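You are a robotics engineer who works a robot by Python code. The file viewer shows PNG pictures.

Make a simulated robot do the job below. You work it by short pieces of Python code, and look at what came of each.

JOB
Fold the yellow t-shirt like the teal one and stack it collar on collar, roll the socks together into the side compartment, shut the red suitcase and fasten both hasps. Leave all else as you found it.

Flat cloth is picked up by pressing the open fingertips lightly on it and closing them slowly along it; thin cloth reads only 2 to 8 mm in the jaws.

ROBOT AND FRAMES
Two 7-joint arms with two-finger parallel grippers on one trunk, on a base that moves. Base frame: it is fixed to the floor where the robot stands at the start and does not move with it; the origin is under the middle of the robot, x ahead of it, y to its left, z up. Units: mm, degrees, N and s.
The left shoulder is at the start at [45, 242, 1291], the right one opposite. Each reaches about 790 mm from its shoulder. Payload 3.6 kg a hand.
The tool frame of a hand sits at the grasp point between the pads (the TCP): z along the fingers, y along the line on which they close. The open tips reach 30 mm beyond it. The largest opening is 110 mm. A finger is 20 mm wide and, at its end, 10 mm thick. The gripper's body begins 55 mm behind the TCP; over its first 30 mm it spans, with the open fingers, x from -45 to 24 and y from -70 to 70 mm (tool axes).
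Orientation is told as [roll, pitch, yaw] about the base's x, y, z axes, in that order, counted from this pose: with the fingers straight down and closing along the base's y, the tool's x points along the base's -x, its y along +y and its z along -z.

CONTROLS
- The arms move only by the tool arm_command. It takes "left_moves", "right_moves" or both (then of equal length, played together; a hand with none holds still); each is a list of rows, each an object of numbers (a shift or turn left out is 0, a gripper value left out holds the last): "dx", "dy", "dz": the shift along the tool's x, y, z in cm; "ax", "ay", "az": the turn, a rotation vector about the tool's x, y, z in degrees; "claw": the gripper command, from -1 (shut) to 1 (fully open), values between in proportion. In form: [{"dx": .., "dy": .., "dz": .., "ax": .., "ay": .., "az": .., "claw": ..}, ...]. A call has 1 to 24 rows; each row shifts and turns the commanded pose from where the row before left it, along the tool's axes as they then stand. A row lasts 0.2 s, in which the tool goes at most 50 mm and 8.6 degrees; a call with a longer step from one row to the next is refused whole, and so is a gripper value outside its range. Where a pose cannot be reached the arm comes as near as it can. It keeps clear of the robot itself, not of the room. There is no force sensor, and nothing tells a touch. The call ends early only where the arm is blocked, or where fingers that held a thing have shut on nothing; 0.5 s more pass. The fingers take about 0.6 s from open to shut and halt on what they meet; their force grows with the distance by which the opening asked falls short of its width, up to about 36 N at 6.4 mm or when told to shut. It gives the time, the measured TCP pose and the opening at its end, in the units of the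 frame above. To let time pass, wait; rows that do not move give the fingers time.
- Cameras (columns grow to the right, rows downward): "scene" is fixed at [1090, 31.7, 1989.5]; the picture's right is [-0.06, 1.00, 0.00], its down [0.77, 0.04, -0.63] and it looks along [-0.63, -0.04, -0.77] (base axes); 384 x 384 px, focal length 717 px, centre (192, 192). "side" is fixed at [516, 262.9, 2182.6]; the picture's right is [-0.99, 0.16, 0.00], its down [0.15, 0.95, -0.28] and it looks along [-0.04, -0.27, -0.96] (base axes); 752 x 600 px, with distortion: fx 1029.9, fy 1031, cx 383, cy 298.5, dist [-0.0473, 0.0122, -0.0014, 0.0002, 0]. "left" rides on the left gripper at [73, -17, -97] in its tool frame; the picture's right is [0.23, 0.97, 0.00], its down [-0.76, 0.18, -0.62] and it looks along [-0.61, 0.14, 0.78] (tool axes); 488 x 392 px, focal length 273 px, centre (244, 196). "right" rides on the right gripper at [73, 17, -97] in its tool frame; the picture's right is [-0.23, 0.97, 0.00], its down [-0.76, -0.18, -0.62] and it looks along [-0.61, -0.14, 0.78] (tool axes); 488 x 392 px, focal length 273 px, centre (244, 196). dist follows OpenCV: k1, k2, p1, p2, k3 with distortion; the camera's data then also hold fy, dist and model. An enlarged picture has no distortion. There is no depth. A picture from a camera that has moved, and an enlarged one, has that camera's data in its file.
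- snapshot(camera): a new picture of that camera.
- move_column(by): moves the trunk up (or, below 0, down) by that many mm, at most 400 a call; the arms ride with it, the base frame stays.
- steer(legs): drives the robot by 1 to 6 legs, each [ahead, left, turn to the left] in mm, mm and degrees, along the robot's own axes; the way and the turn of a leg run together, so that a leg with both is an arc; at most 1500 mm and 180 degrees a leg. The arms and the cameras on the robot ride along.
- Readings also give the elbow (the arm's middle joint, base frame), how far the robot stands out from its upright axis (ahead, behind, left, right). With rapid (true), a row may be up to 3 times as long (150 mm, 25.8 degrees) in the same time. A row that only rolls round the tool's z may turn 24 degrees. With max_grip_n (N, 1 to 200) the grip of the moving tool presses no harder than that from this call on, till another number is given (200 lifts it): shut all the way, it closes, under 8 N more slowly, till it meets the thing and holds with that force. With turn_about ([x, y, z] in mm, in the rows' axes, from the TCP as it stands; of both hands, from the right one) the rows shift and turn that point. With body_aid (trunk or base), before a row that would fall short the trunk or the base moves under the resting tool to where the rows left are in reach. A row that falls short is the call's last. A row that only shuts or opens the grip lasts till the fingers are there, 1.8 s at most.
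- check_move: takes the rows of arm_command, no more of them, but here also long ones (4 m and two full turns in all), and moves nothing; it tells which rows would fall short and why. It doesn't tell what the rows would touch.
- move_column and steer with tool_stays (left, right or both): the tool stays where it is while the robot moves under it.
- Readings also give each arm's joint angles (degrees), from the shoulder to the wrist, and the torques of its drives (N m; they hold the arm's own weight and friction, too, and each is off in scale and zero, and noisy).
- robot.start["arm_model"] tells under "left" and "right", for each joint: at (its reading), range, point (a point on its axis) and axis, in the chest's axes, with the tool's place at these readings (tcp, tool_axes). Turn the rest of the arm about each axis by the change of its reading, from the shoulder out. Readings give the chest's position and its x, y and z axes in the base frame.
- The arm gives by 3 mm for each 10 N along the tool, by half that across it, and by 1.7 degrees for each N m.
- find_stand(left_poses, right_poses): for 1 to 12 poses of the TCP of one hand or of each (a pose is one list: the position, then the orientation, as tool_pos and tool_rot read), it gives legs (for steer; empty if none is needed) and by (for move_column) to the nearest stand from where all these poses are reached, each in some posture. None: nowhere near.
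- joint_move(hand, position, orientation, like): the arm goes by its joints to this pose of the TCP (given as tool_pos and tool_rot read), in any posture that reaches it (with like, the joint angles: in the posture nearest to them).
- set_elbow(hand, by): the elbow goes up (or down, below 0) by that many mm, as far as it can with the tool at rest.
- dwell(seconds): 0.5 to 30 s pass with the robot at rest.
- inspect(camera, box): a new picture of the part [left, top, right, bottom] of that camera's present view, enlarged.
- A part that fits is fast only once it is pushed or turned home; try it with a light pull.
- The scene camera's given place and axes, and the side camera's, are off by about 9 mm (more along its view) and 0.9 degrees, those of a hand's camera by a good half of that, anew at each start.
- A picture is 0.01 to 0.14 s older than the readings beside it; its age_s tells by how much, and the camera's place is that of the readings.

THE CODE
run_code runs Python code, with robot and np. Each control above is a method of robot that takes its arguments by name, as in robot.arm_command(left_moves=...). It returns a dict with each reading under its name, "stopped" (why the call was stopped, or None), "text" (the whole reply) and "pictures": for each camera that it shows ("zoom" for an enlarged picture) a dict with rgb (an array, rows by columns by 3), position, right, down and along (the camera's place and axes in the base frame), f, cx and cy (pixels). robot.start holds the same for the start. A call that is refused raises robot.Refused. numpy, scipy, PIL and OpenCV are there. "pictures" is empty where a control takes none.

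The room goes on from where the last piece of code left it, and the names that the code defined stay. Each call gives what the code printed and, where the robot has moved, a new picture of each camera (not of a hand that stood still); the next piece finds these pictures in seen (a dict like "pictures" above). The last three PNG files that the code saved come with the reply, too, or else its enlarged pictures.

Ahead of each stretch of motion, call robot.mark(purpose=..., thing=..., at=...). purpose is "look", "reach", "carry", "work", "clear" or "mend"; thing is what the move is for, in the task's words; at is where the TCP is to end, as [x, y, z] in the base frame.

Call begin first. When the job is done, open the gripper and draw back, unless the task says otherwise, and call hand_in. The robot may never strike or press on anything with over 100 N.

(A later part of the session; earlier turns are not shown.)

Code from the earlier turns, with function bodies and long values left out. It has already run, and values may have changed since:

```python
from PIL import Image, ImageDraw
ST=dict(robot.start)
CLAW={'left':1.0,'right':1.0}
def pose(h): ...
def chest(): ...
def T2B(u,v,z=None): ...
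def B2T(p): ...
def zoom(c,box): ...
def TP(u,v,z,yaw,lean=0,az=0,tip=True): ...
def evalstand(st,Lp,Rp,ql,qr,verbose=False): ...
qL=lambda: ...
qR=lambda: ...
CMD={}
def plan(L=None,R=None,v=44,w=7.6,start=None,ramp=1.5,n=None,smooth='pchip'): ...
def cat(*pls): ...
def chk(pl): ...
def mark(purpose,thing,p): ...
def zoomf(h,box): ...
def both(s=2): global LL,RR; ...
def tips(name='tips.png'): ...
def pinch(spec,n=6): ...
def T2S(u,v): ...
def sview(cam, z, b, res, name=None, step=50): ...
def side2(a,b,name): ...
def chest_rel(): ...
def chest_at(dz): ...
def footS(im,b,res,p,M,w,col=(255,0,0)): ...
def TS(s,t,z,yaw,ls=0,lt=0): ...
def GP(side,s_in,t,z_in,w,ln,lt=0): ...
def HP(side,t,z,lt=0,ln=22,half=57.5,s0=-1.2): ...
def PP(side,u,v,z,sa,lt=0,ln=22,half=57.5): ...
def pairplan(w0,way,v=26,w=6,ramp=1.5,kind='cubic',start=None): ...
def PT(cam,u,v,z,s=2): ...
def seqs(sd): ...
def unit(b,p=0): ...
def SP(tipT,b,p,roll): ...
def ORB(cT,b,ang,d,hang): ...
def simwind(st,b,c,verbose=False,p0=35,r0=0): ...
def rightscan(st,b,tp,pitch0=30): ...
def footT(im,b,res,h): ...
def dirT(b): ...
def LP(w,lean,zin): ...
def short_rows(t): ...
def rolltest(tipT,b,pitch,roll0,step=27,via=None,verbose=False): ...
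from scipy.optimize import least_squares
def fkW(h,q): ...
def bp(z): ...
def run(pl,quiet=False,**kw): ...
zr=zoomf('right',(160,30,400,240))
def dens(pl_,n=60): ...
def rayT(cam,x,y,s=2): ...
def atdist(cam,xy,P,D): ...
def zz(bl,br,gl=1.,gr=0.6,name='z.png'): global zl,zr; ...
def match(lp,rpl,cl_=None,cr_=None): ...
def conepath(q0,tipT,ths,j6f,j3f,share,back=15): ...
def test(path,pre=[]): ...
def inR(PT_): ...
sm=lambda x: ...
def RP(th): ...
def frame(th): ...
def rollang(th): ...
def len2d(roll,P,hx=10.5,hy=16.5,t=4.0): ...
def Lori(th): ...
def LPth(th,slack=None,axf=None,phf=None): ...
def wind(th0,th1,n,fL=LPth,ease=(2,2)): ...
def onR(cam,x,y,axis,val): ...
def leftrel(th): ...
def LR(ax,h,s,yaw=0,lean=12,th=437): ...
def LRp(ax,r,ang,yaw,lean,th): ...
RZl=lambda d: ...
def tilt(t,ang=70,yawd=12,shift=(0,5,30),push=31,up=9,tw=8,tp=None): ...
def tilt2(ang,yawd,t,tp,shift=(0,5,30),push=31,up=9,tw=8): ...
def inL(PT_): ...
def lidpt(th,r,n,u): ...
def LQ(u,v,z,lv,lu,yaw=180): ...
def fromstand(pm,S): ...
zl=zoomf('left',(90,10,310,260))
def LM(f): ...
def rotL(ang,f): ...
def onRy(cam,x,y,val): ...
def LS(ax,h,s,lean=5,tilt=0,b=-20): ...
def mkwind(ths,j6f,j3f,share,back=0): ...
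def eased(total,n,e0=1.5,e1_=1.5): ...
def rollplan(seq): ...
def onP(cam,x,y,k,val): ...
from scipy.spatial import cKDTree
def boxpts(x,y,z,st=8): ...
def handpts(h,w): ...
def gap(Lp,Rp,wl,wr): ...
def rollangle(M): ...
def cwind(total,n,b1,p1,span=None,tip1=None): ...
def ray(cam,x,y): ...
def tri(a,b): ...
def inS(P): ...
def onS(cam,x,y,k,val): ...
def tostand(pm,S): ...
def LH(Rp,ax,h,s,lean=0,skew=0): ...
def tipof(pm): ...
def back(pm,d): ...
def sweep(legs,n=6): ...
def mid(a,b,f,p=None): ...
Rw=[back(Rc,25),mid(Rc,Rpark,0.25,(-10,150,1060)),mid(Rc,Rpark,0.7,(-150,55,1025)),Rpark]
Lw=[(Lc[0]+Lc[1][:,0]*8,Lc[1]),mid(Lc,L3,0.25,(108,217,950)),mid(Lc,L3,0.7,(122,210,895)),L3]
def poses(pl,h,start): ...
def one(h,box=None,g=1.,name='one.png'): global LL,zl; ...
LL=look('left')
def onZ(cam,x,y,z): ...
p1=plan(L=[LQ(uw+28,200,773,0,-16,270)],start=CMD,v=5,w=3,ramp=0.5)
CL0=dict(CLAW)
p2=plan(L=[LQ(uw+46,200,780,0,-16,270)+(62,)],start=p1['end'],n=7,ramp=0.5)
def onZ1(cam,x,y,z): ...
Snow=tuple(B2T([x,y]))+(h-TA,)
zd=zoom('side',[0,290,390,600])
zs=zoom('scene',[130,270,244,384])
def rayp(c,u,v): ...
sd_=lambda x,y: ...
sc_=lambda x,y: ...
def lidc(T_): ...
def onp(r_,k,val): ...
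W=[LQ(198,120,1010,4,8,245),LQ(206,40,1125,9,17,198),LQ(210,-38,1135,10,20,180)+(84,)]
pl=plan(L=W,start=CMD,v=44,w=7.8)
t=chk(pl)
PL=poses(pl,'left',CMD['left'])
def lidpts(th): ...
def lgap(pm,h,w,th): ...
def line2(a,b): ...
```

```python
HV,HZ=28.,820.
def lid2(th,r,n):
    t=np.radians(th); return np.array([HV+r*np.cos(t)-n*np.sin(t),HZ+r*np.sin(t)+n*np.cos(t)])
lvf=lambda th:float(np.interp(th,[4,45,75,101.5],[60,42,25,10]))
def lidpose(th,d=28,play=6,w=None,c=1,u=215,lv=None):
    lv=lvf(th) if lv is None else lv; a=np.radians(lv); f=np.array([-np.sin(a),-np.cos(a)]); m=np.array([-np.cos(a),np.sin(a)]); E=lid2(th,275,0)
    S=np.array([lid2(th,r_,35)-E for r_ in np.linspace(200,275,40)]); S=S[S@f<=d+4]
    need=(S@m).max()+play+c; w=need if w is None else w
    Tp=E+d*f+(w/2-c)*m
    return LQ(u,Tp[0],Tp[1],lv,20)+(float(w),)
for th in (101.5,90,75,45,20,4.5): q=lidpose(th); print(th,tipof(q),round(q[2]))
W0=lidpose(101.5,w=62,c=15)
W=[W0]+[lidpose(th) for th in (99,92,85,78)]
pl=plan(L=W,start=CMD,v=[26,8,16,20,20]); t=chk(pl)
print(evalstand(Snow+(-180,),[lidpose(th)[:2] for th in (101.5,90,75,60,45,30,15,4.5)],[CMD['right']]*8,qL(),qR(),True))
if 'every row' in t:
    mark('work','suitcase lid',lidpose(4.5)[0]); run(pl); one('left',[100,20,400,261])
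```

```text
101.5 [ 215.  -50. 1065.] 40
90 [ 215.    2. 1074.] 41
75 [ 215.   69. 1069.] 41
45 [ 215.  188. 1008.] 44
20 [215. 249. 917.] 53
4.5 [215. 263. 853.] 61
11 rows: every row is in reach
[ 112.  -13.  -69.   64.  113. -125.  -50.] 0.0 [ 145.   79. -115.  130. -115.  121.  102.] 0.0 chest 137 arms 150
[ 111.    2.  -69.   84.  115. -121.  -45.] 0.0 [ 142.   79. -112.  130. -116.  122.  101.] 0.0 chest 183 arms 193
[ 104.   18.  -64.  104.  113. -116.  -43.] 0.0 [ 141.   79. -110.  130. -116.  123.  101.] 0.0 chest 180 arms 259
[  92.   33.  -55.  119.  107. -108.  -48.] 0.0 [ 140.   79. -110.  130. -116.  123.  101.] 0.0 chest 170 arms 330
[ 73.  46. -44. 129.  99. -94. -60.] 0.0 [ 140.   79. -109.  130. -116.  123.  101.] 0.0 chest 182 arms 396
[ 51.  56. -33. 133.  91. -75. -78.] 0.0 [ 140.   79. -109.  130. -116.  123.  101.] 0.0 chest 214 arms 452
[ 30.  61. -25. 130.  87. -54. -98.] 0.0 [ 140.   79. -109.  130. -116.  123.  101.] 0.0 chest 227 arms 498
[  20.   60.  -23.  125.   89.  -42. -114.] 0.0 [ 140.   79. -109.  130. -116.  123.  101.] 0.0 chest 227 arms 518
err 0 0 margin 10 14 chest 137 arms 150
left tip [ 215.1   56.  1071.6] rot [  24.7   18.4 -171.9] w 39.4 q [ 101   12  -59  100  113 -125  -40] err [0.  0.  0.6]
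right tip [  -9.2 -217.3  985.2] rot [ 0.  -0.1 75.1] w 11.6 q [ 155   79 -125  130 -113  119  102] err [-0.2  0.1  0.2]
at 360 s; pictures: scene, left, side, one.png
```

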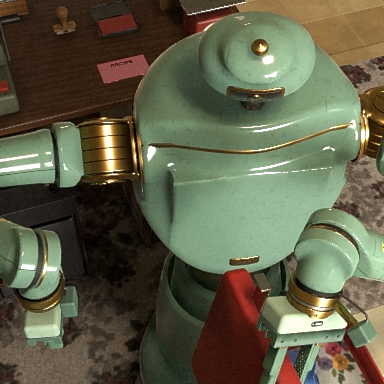

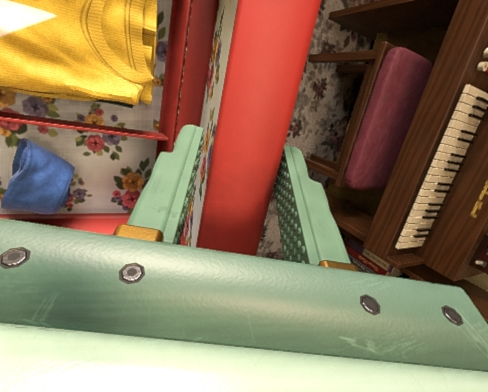

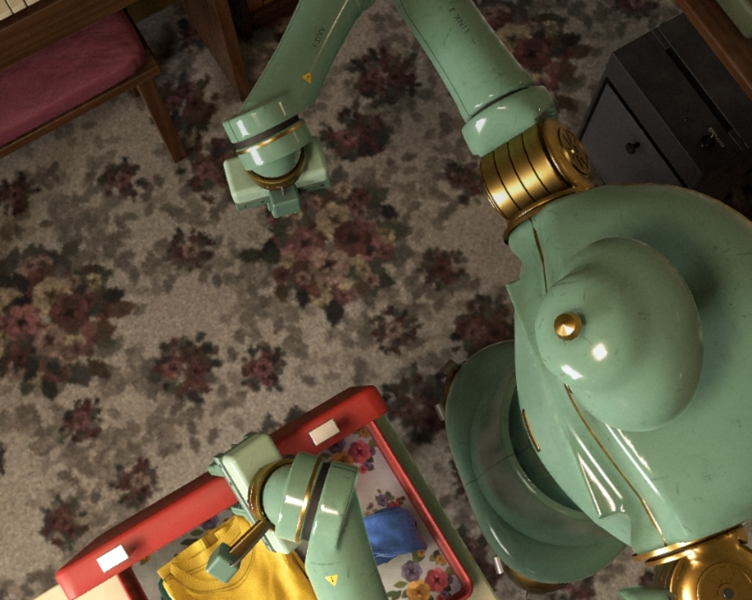

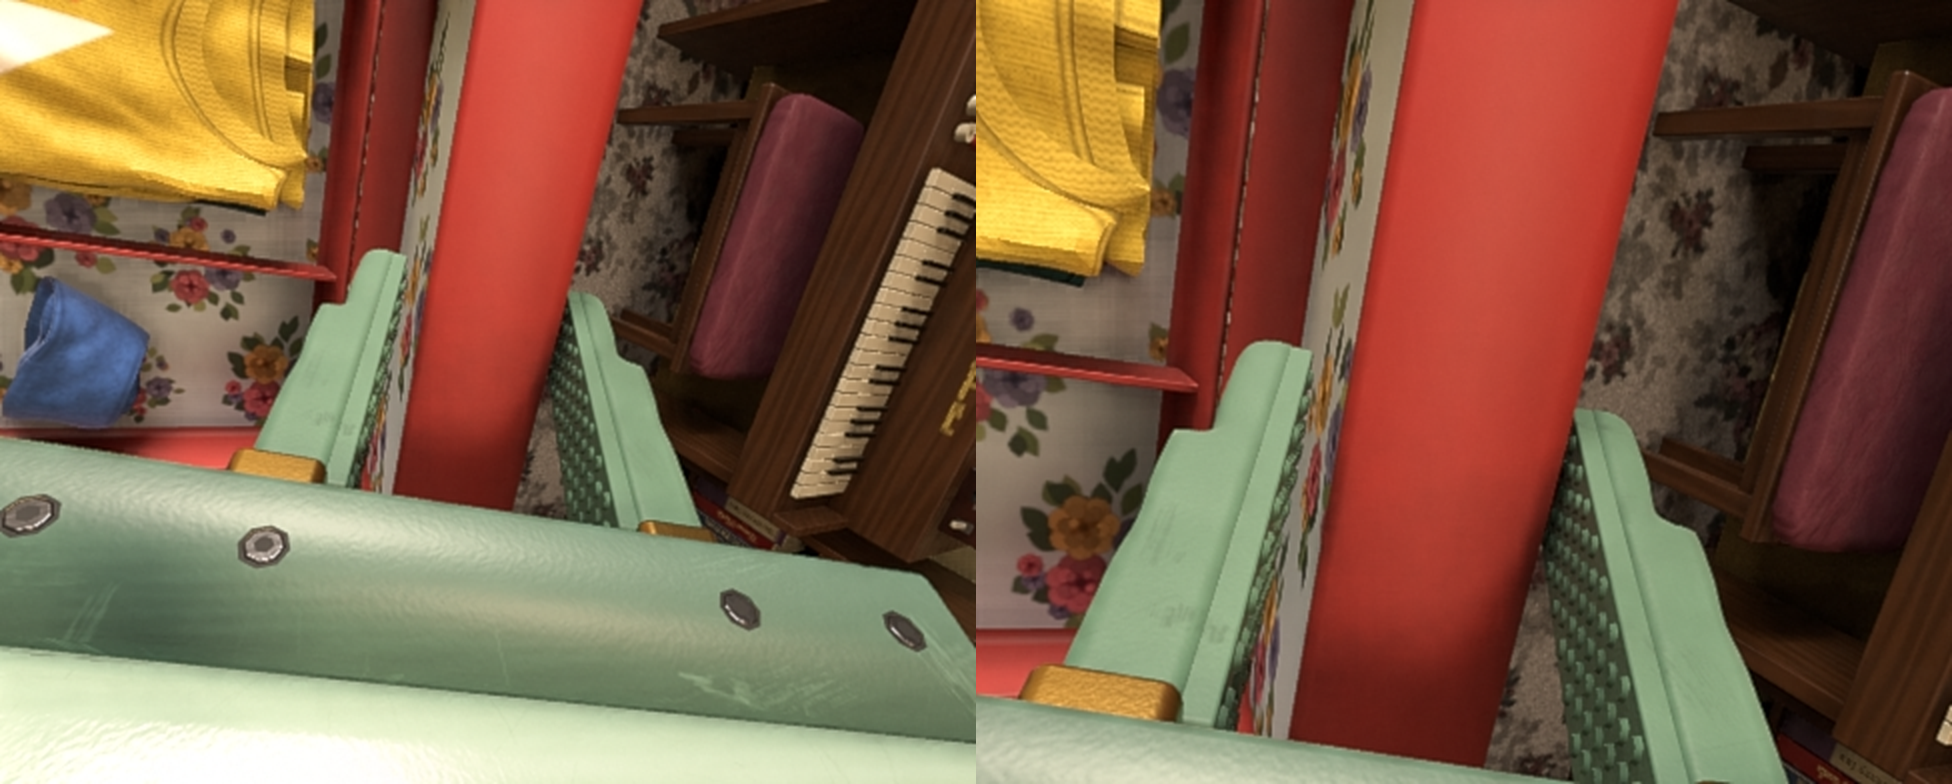

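```python
def onL(cam,x,y,axis,val):
    p,M=pose('left'); o,d=ray(cam,x,y); o=M.T@(o-p); d=M.T@d; q=o+d*(val-o[axis])/d[axis]; return q.round(1)
for x,y in [(640,0),(600,160),(548,375),(515,505)]: print('back',onL(LL,x,y,1,19.7),onL(LL,x,y,1,18))
for x,y in [(478,0),(440,200),(395,490)]: print('rim',[onL(LL,x,y,2,z_).tolist() for z_ in (-10,10)])
W=[lidpose(th,d=d_) for th,d_ in ((70,28),(60,28),(50,28),(40,27),(30,26),(20,24),(12,22),(7,20))]
pl=plan(L=W,start=CMD,v=26); t=chk(pl)
```

```text
back [69.3 19.7 54.9] [69.3 18.  47.7]
back [38.  19.7 42.7] [39.5 18.  36.1]
back [-11.6  19.7  21.4] [-7.7 18.  15.9]
back [-48.4  19.7   7.5] [-42.7  18.    2.6]
rim [[64.7, -15.4, -10.0], [63.6, -15.4, 10.0]]
rim [[39.0, -15.8, -10.0], [31.8, -15.9, 10.0]]
rim [[-29.0, -14.6, -10.0], [-52.4, -14.4, 10.0]]
15 rows: every row is in reach
at 360 s; pictures: scene, side
```

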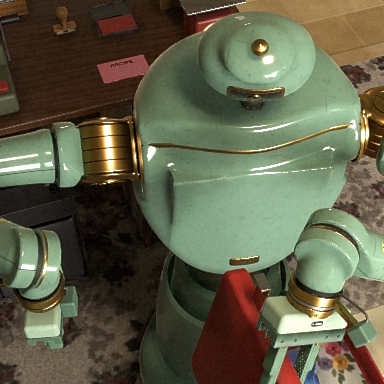

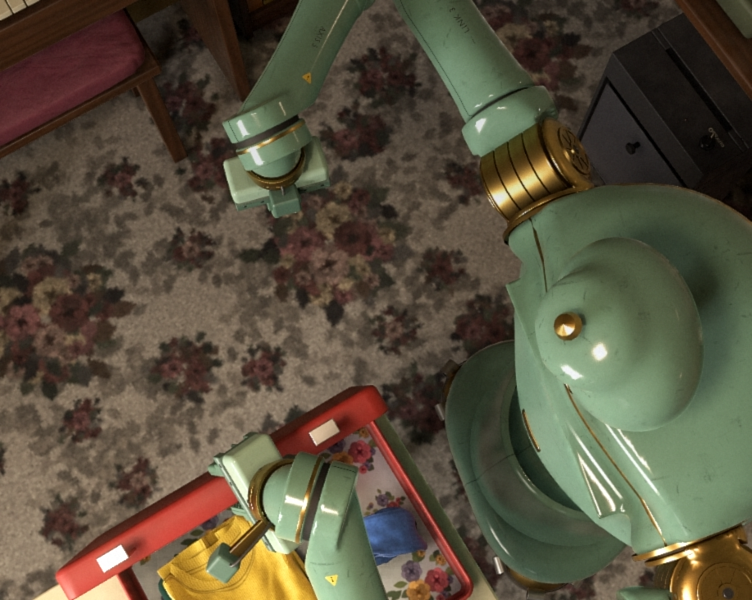

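```python
def vz(cam,x,y):
    o,d=ray(cam,x,y); A=B2T(o)[1:]; dA=(B2T(o+1000*d)-B2T(o))[1:]; return A,dA/np.linalg.norm(dA)
v1=[(np.array([1.,1270.4]),np.array([-28.,-180.4])),(np.array([1.,1270.4]),np.array([-59.2,-188.4]))]
v1=[(a,b/np.linalg.norm(b)) for a,b in v1]
v2=[vz(LL,440,200),vz(LL,590,200)]
def res(x):
    r_,T_,t1,t2=x; out=[]
    for V,t in ((v1,t1),(v2,t2)):
        for (A,d),P in zip(V,(lid2(t,r_,0),lid2(t,r_-3,T_))): q=P-A; out.append(q[0]*d[1]-q[1]*d[0])
    return out
s=least_squares(res,[275,33,101,80]); print(s.x.round(1))
z2=zoomf('left',[150,100,330,245]); Image.fromarray(z2['rgb']).resize((976,784),Image.LANCZOS).save('z2.png')
zs=zoom('scene',[200,250,334,384]); Image.fromarray(zs['rgb']).resize((900,900),Image.LANCZOS).save('zs.png')
```

```text
[275.4  33.  101.5  78.9]
at 360 s; pictures: z2.png, zs.png
```

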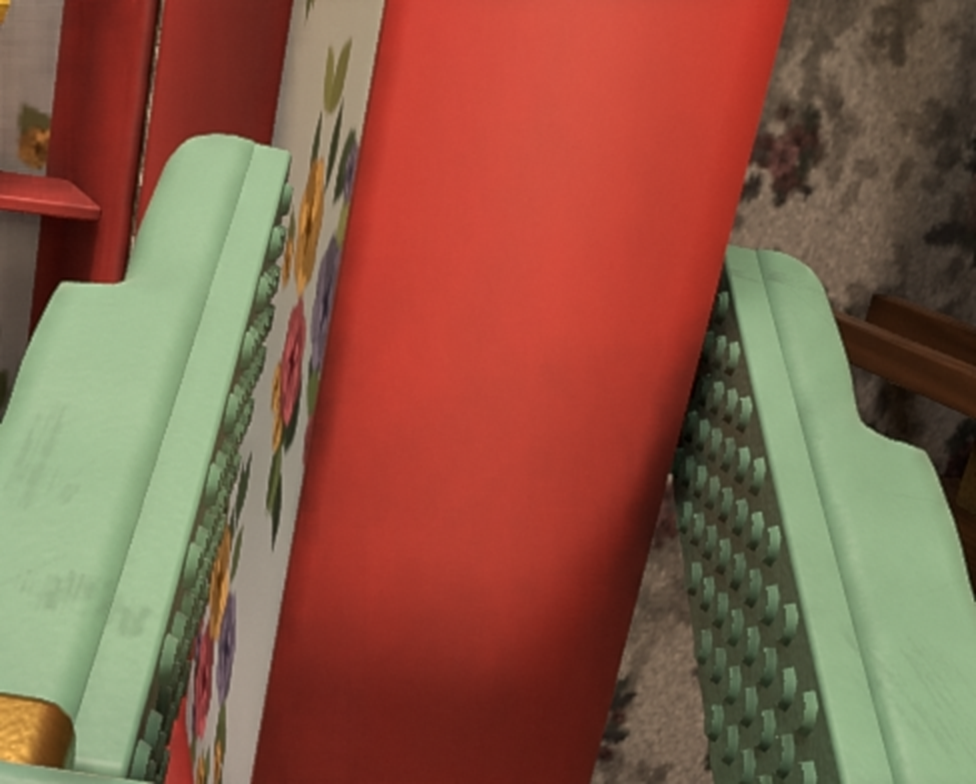

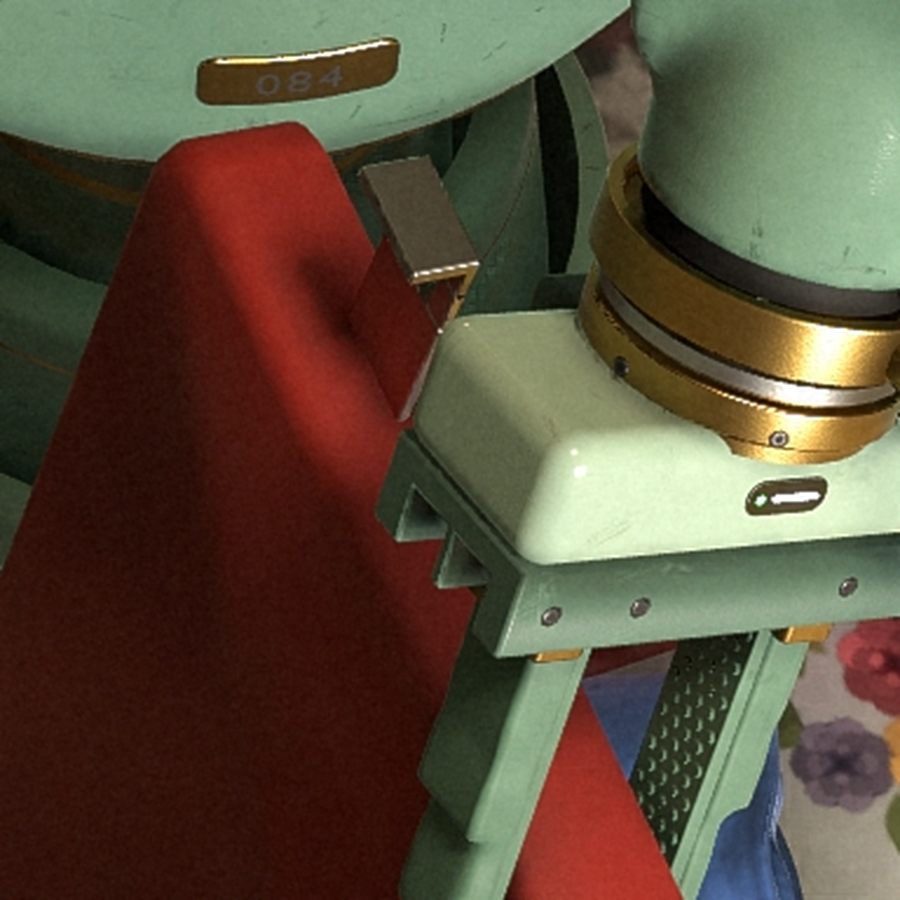

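```python
mark('work','suitcase lid',W[-1][0]); run(pl); one('left',[100,20,400,261],0.8)
zs=zoom('scene',[220,260,344,384]); Image.fromarray(zs['rgb']).resize((768,768),Image.LANCZOS).save('zs.png')
```

```text
left tip [215.  270.9 865.6] rot [  60.2   10.1 -162.7] w 55.1 q [  13   39   -3  126   93  -73 -111] err [-0.3  0.9 -0.3]
right tip [  -9.2 -217.   985.3] rot [ 0.  -0.1 75.1] w 11.6 q [ 155   79 -125  130 -113  118  102] err [-0.3  0.4  0.3]
at 363 s; pictures: scene, left, side, one.png, zs.png
```

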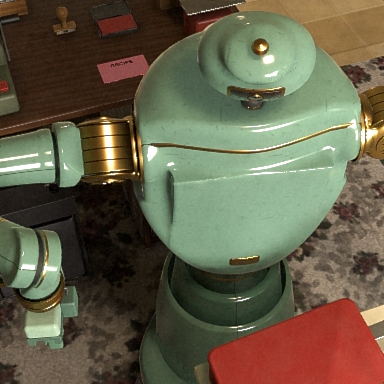

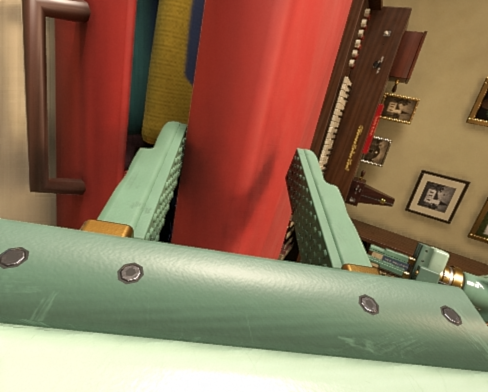

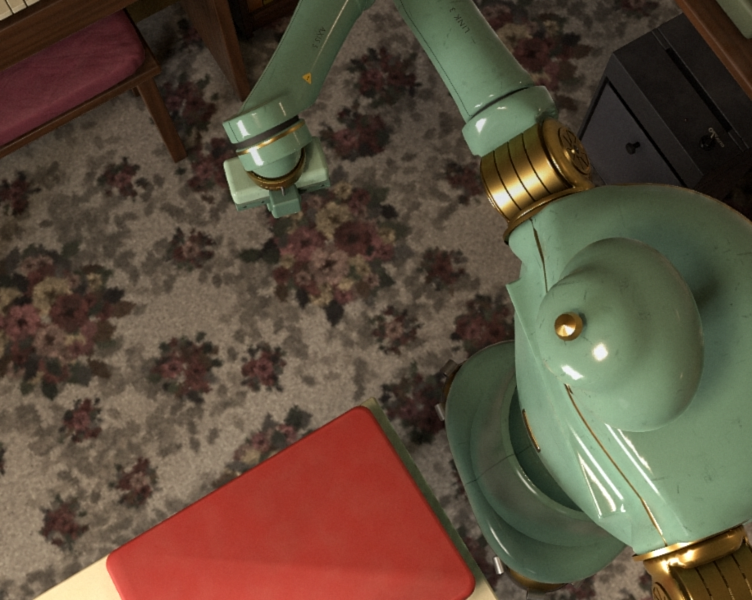

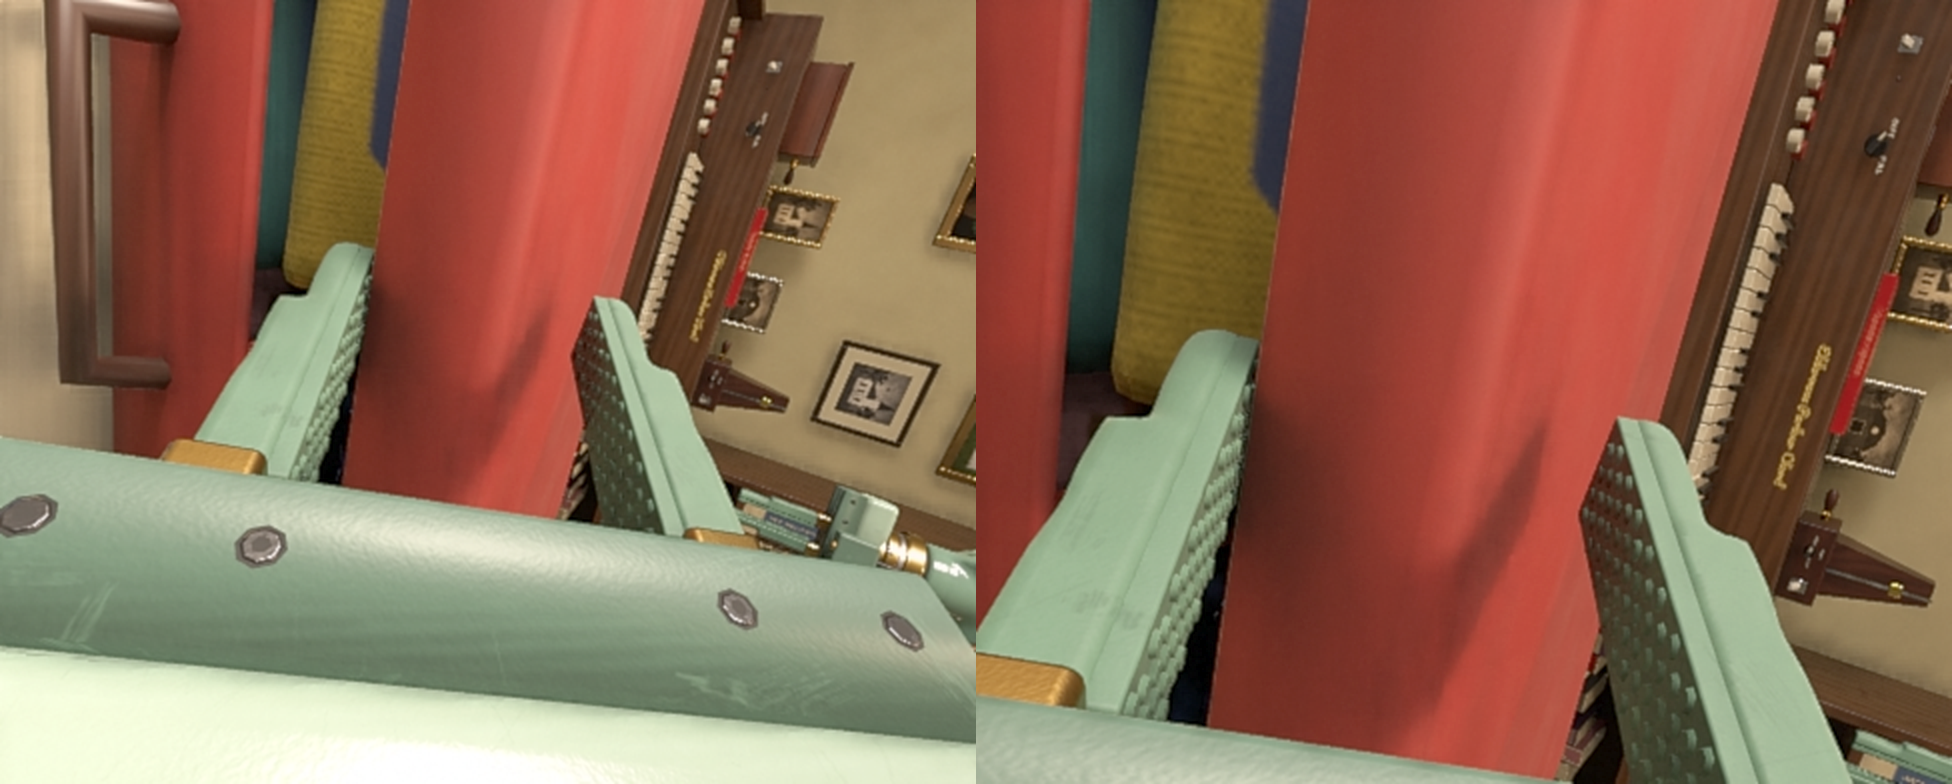

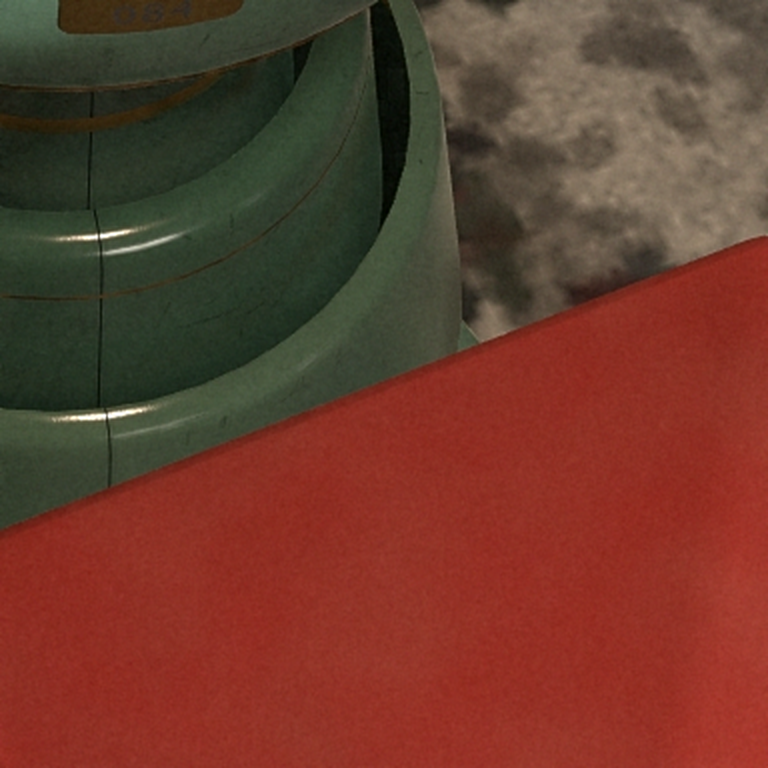

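```python
print('elbow',B2T(np.array(ST['left_elbow'])),'cam',B2T(np.array(LL['position'])))
ch=chest(); p_,M_,P_=fkW('left',qL()); print([B2T(a).round().tolist() for a in P_])
def onV(cam,x,y,v): return onp(ray(cam,x,y),1,v)
print('lid rim',[onV(LL,x,y,301).tolist() for x,y in [(410,0),(380,220),(346,485)]],[onL(LL,x,y,1,-27.5).tolist() for x,y in [(410,0),(380,220),(346,485)]])
print('base rim',[onV(LL,x,y,300).tolist() for x,y in [(273,0),(258,200),(248,340)]],'base foot',[onZ(LL,x,y,759).tolist() for x,y in [(108,50),(112,400)]])
print('handle',[onV(LL,x,y,303).tolist() for x,y in [(178,20),(168,372)]],[onZ(LL,x,y,795).tolist() for x,y in [(48,20),(62,380)]])
```

```text
elbow [-83.5 596.7 867. ] cam [237.8 398.9 926. ]
[[-170.0, 346.0, 1110.0], [-156.0, 413.0, 1110.0], [-142.0, 470.0, 1037.0], [-84.0, 597.0, 867.0], [1.0, 557.0, 888.0], [140.0, 448.0, 974.0], [159.0, 404.0, 947.0]]
lid rim [[272.0, 301.0, 852.0], [232.0, 301.0, 852.0], [168.0, 301.0, 854.0]] [[59.8, -27.5, 32.2], [20.6, -27.5, 21.3], [-50.8, -27.5, 7.4]]
base rim [[271.0, 300.0, 815.0], [229.0, 300.0, 815.0], [194.0, 300.0, 816.0]] base foot [[256.0, 301.0, 759.0], [157.0, 300.0, 759.0]]
handle [[264.0, 303.0, 789.0], [177.0, 303.0, 790.0]] [[254.0, 333.0, 795.0], [182.0, 332.0, 795.0]]
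at 363 s; pictures: none, as the robot has not moved
```

```python
w0=56
Wa=[lidpose(4.2,d=16,w=w0),lidpose(2.8,d=7,w=w0),lidpose(2.4,d=-3,w=w0),lidpose(2.4,d=-22,w=w0)]
print([tipof(a).tolist() for a in Wa])
p1=plan(L=Wa,start=CMD,v=[8,6,6,14],ramp=0.8)
CL0=dict(CLAW); CLAW.update(p1['claw'])
Lw=[LQ(270,362,900,48,14)+(20,),LQ(338,385,890,40,10)+(0,)]
Rw=[TP(170,-120,950,82,8,180)+(25,),TP(338,-22,860,90,15,180)+(40,)]
st2=dict(CMD); st2.update(p1['end'])
p2=plan(L=Lw,R=Rw,start=st2,v=44); CLAW.update(CL0)
pl=cat(p1,p2); t=chk(pl)
print(evalstand(Snow+(-180,),[a[:2] for a in Lw]+[LQ(338,322,778,42,10),LQ(97,385,890,40,0),LQ(97,322,778,42,0)],[a[:2] for a in Rw]+[TP(338,16,795,90,15,180),TP(97,-10,820,90,0,180),TP(97,16,795,90,0,180)],qL(),qR(),True))
```

```text
Traceback (most recent call last):
  File "code212", line 2, in <module>
    Wa=[lidpose(4.2,d=16,w=w0),lidpose(2.8,d=7,w=w0),lidpose(2.4,d=-3,w=w0),lidpose(2.4,d=-22,w=w0)]
                                                                            ~~~~~~~^^^^^^^^^^^^^^^^
  File "code207", line 8, in lidpose
    need=(S@m).max()+play+c; w=need if w is None else w
         ~~~~~~~~~^^
ValueError: zero-size array to reduction operation maximum which has no identity
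at 363 s; pictures: none, as the robot has not moved
```

```python
def lidout(th,d,w,lv=60,u=215,c=1):
    a=np.radians(lv); f=np.array([-np.sin(a),-np.cos(a)]); m=np.array([-np.cos(a),np.sin(a)]); Tp=lid2(th,275,0)+d*f+(w/2-c)*m
    return LQ(u,Tp[0],Tp[1],lv,20)+(float(w),)
w0=58
Wa=[lidout(4.2,16,w0),lidout(2.8,7,w0),lidout(2.2,-3,w0),lidout(2.2,-22,w0)]
print([tipof(a).tolist() for a in Wa])
p1=plan(L=Wa,start=CMD,v=[8,6,6,14],ramp=0.8)
CL0=dict(CLAW); CLAW.update(p1['claw'])
Lw=[LQ(270,362,900,48,14)+(20,),LQ(338,385,890,40,10)+(0,)]
Rw=[TP(170,-120,950,82,8,180)+(25,),TP(338,-22,860,90,15,180)+(40,)]
st2=dict(CMD); st2.update(p1['end'])
p2=plan(L=Lw,R=Rw,start=st2,v=44); CLAW.update(CL0)
pl=cat(p1,p2); t=chk(pl)
print(evalstand(Snow+(-180,),[a[:2] for a in Lw]+[LQ(338,322,778,42,10),LQ(97,385,890,40,0),LQ(97,322,778,42,0)],[a[:2] for a in Rw]+[TP(338,16,795,90,15,180),TP(97,-10,820,90,0,180),TP(97,16,795,90,0,180)],qL(),qR(),True))
```

```text
[[215.0, 274.0, 856.0], [215.0, 283.0, 854.0], [215.0, 291.0, 856.0], [215.0, 308.0, 866.0]]
18 rows: every row is in reach
[  28.   55.   -4.  110.  117.  -87. -114.] 0.0 [ 129.   44. -113.  107. -106.   90.  118.] 0.0 chest 261 arms 465
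[  51.   51.  -19.   89.  119. -101. -117.] 0.0 [ 109.   12. -110.   64. -107.   76.  109.] 0.0 chest 222 arms 357
[  42.   38.  -19.   83.  103.  -89. -128.] 0.0 [ 102.    6. -111.   59. -110.   71.  114.] 0.0 chest 212 arms 266
[ -17.   66.   30.  136.  129.  -90. -110.] 0.0 [ 114.   31. -116.  117. -114.   81.  139.] 0.0 chest 185 arms 343
[  -2.   56.   -5.  130.  103.  -77. -116.] 0.0 [ 109.   26. -115.  115. -117.   79.  144.] 0.0 chest 178 arms 267
err 0 0 margin 8 27 chest 178 arms 266
at 363 s; pictures: scene, side
```

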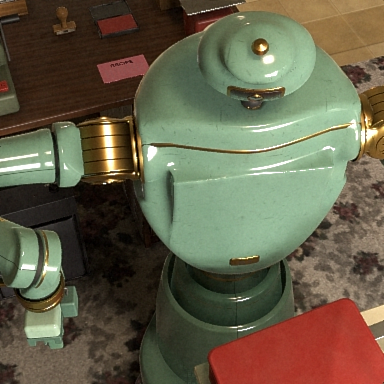

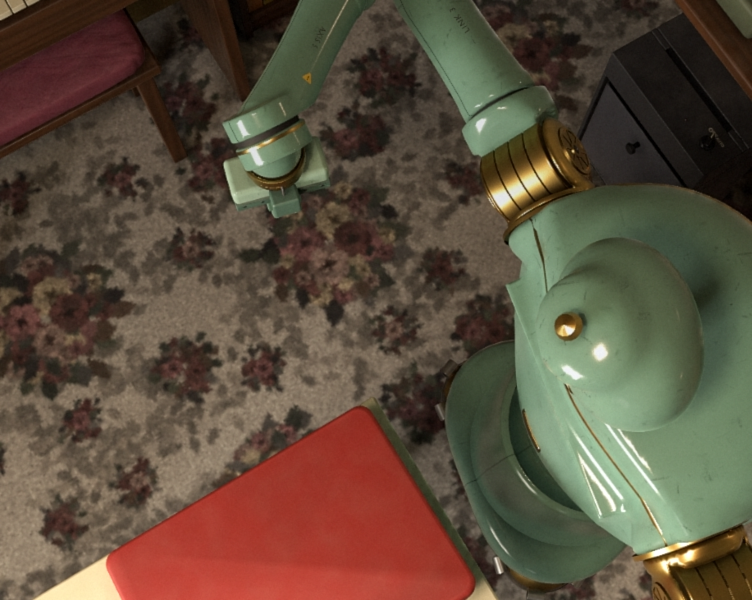

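```python
mark('work','suitcase lid',p1['end']['left'][0]); run(p1,quiet=True)
mark('reach','hasps',p2['end']['left'][0]); run(p2)
both(); zz([120,0,400,225],[100,40,400,281],0.9,0.8)
```

```text
left tip [338.2 385.9 890.4] rot [  40.6    7.7 -173.6] w 0.0 q [  51   51  -20   88  119 -101 -118] err [-0.1  1.   0.4]
right tip [338.1 -21.5 859.9] rot [-14.8   0.1  89.8] w 38.6 q [ 109   13 -110   64 -108   76  109] err [-0.   0.6 -0.1]
at 368 s; pictures: scene, right, left, side, both.png, z.png
```

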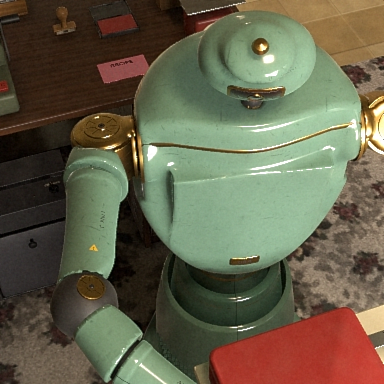

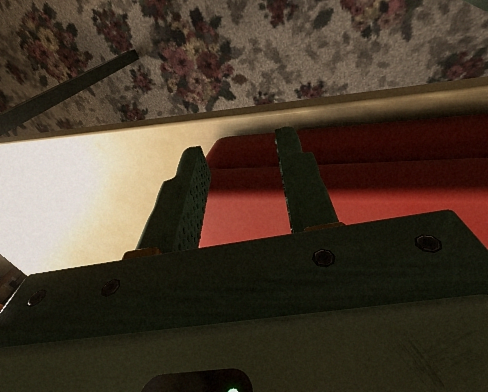

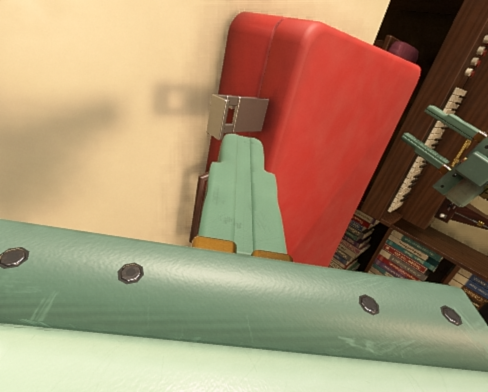

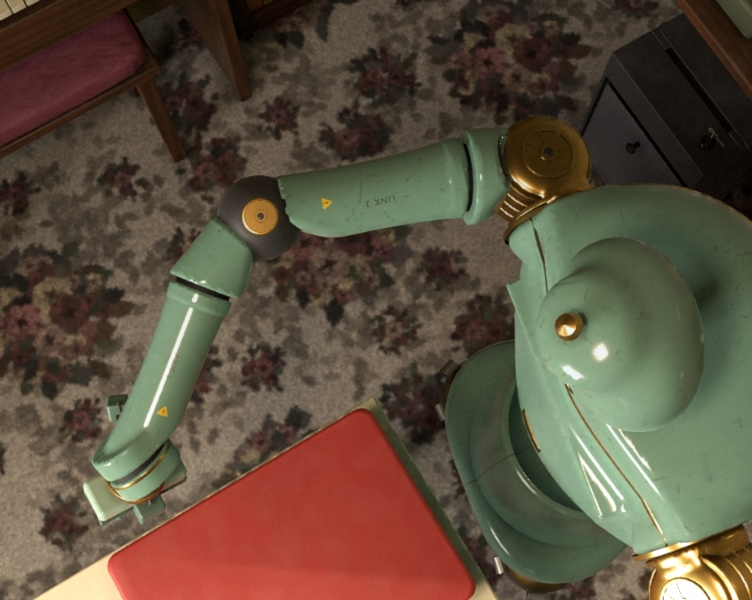

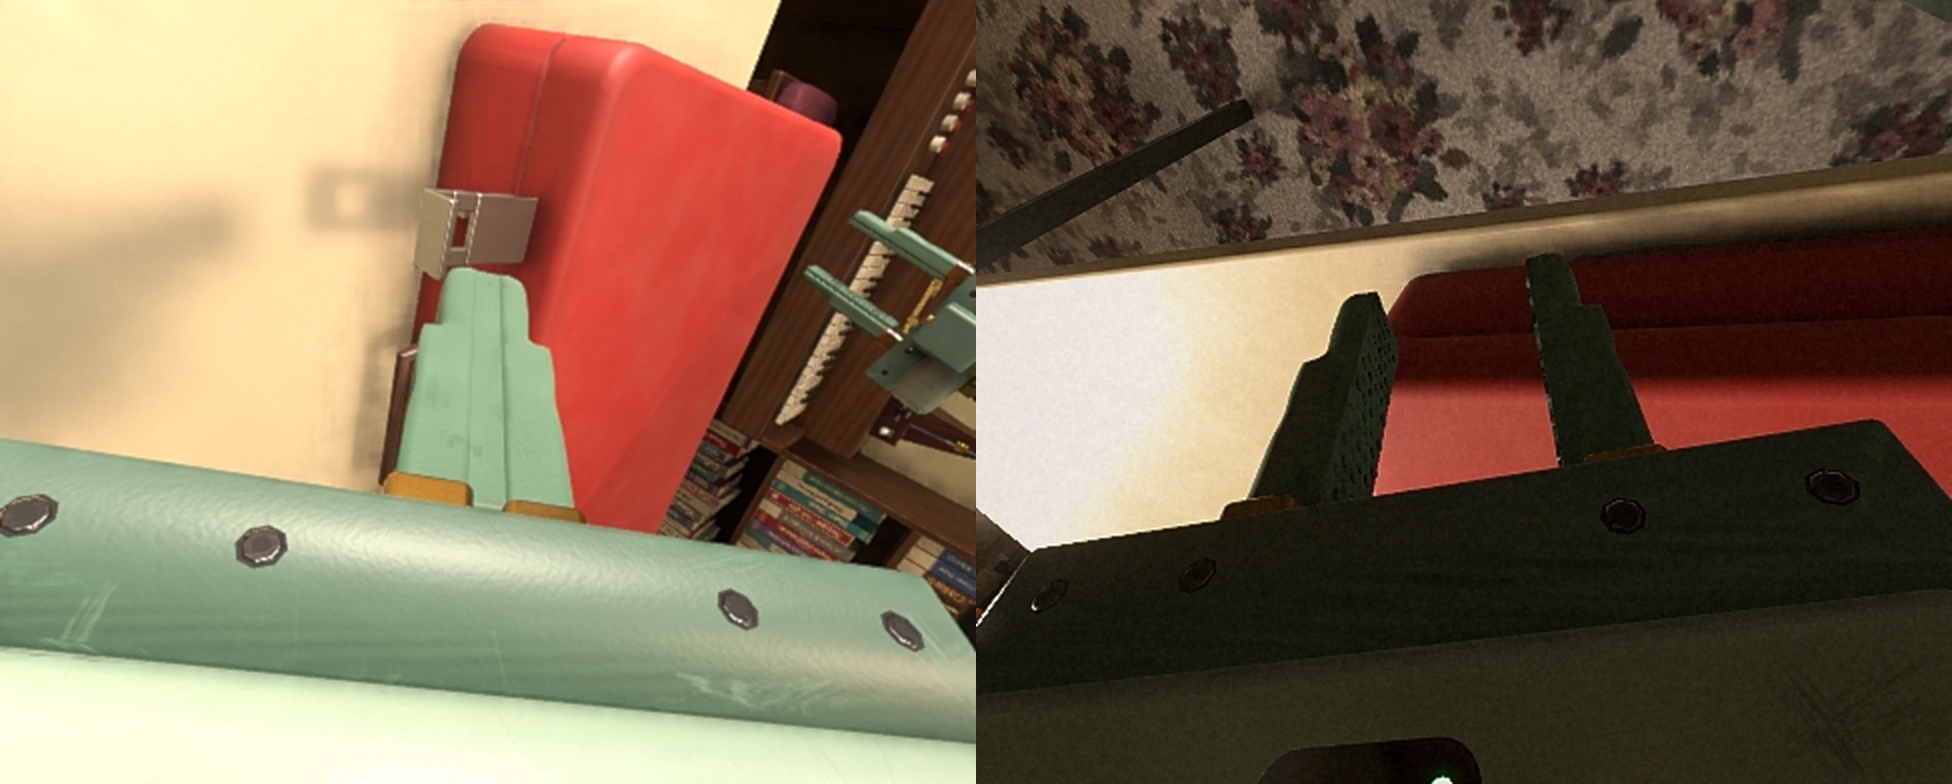

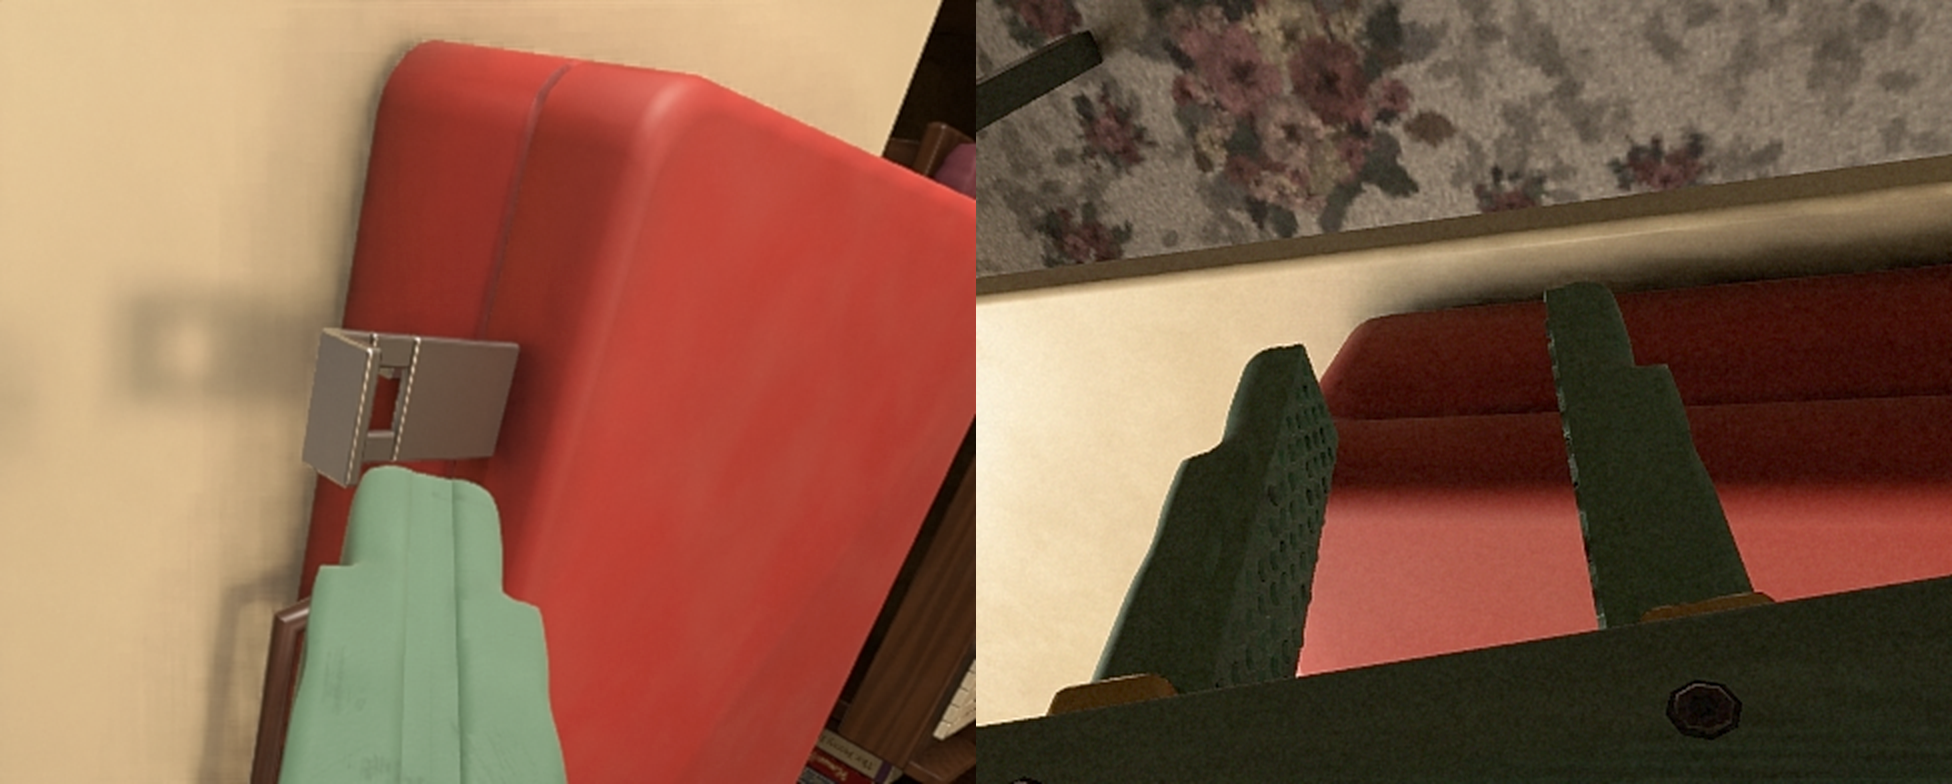

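```python
f1=lambda cam,x,y,k,val:(lambda o,d:(lambda a,b:(a+(val-a[k])/(b[k]-a[k])*(b-a)).round(1))(B2T(o),B2T(o+1000*d)))(*ray(cam,x,y))
print('foot',[f1(zl,x,y,2,761).tolist() for x,y in [(378,110),(345,310),(310,530)]])
for vv in (300,303,306):
    print('v',vv,'seam',[f1(zl,x,y,1,vv).tolist() for x,y in [(530,120),(484,335)]])
    a,b=f1(zl,519,344,1,vv+1),f1(zl,494,456,1,vv+1); print('  hinge',a,b)
    print('  +u side',[f1(zl,x,y,0,a[0]).tolist() for x,y in [(417,338),(372,334),(322,330),(372,347)]])
    print('  -u side',[f1(zl,x,y,0,b[0]).tolist() for x,y in [(396,458),(303,460),(349,486)]])
print('back foot',[f1(zr,x-976,y,2,762).tolist() for x,y in [(1380,317),(1650,290),(1940,265)]])
print('back seam',[f1(zr,x-976,y,2,817).tolist() for x,y in [(1345,419),(1520,412),(1940,396)]])
print('table edge',[f1(zr,x-976,y,2,759).tolist() for x,y in [(990,298),(1940,183)]])
```

```text
foot [[395.3, 302.1, 761.0], [345.6, 301.9, 761.0], [278.9, 301.1, 761.0]]
v 300 seam [[399.6, 300.0, 812.1], [352.5, 300.0, 813.5]]
  hinge [353.6 301.  826.2] [326.3 301.  827.3]
  +u side [[353.6, 337.3, 829.3], [353.6, 349.8, 829.2], [353.6, 362.9, 829.5], [353.6, 359.4, 840.8]]
  -u side [[326.3, 333.8, 826.8], [326.3, 360.0, 826.3], [326.3, 359.5, 841.7]]
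v 303 seam [[399.3, 303.0, 814.9], [353.0, 303.0, 816.3]]
  hinge [354.2 304.  828.8] [327.3 304.  829.9]
  +u side [[354.2, 340.1, 832.2], [354.2, 352.4, 832.1], [354.2, 365.2, 832.4], [354.2, 361.8, 843.5]]
  -u side [[327.3, 336.4, 829.4], [327.3, 362.1, 829.0], [327.3, 361.6, 844.1]]
v 306 seam [[399.1, 306.0, 817.7], [353.6, 306.0, 819.0]]
  hinge [354.7 307.  831.4] [328.2 307.  832.4]
  +u side [[354.7, 342.5, 834.7], [354.7, 354.6, 834.6], [354.7, 367.1, 834.9], [354.7, 363.8, 845.8]]
  -u side [[328.2, 338.7, 831.8], [328.2, 364.0, 831.4], [328.2, 363.6, 846.3]]
back foot [[393.9, 17.4, 762.0], [316.3, 16.6, 762.0], [249.0, 16.9, 762.0]]
back seam [[384.2, 15.6, 817.0], [340.4, 16.0, 817.0], [256.1, 16.9, 817.0]]
table edge [[532.4, -0.9, 759.0], [250.4, -1.8, 759.0]]
at 368 s; pictures: none, as the robot has not moved
```

```python
def haspp(u,H,phi,lv,lu,off=0.,rad=57.7,a0=14.):
    a=np.radians(a0-phi); P=np.array(H)+rad*np.array([np.cos(a),np.sin(a)]); l=np.radians(lv)
    P=P+(off+10*np.sin(np.radians(abs(lu))))*np.array([np.sin(l),np.cos(l)])
    return LQ(u,P[0],P[1],lv,lu)
H1=(305.,829.); U1=341.+6
Lw=[haspp(U1,H1,0,40,10,8),haspp(U1,H1,12,40,10),haspp(U1,H1,30,41,10),haspp(U1,H1,50,43,10),haspp(U1,H1,70,45,10)]
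Rw=[TP(340,-8,815,90,11,180),TP(340,1,803,90,10,180),TP(340,5,802,90,10,180),TP(340,6,802,90,10,180),TP(340,6,802,90,10,180)]
print([tipof(a).tolist() for a in Lw])
pl=plan(L=Lw,R=Rw,start=CMD,v=[22,10,11,11,10]); t=chk(pl)
if 'every row' in t:
    mark('work','hasps',Lw[-1][0]); run(pl)
    both(); zz([150,40,350,201],[100,40,400,281],0.9,0.6)
```

```text
[[347.0, 367.0, 850.0], [347.0, 364.0, 832.0], [347.0, 362.0, 814.0], [347.0, 353.0, 796.0], [347.0, 338.0, 782.0]]
11 rows: every row is in reach
left tip [346.9 339.8 781.7] rot [  45.3    7.  -172.9] w 0.0 q [  43   39  -18   79  108  -89 -133] err [-0.6  1.1 -0.7]
right tip [340.7   6.  802.6] rot [-10.1   0.2  89.8] w 38.6 q [ 102    4 -110   50 -106   77  103] err [0.5 0.3 0.6]
at 370 s; pictures: scene, right, left, side, both.png, z.png
```

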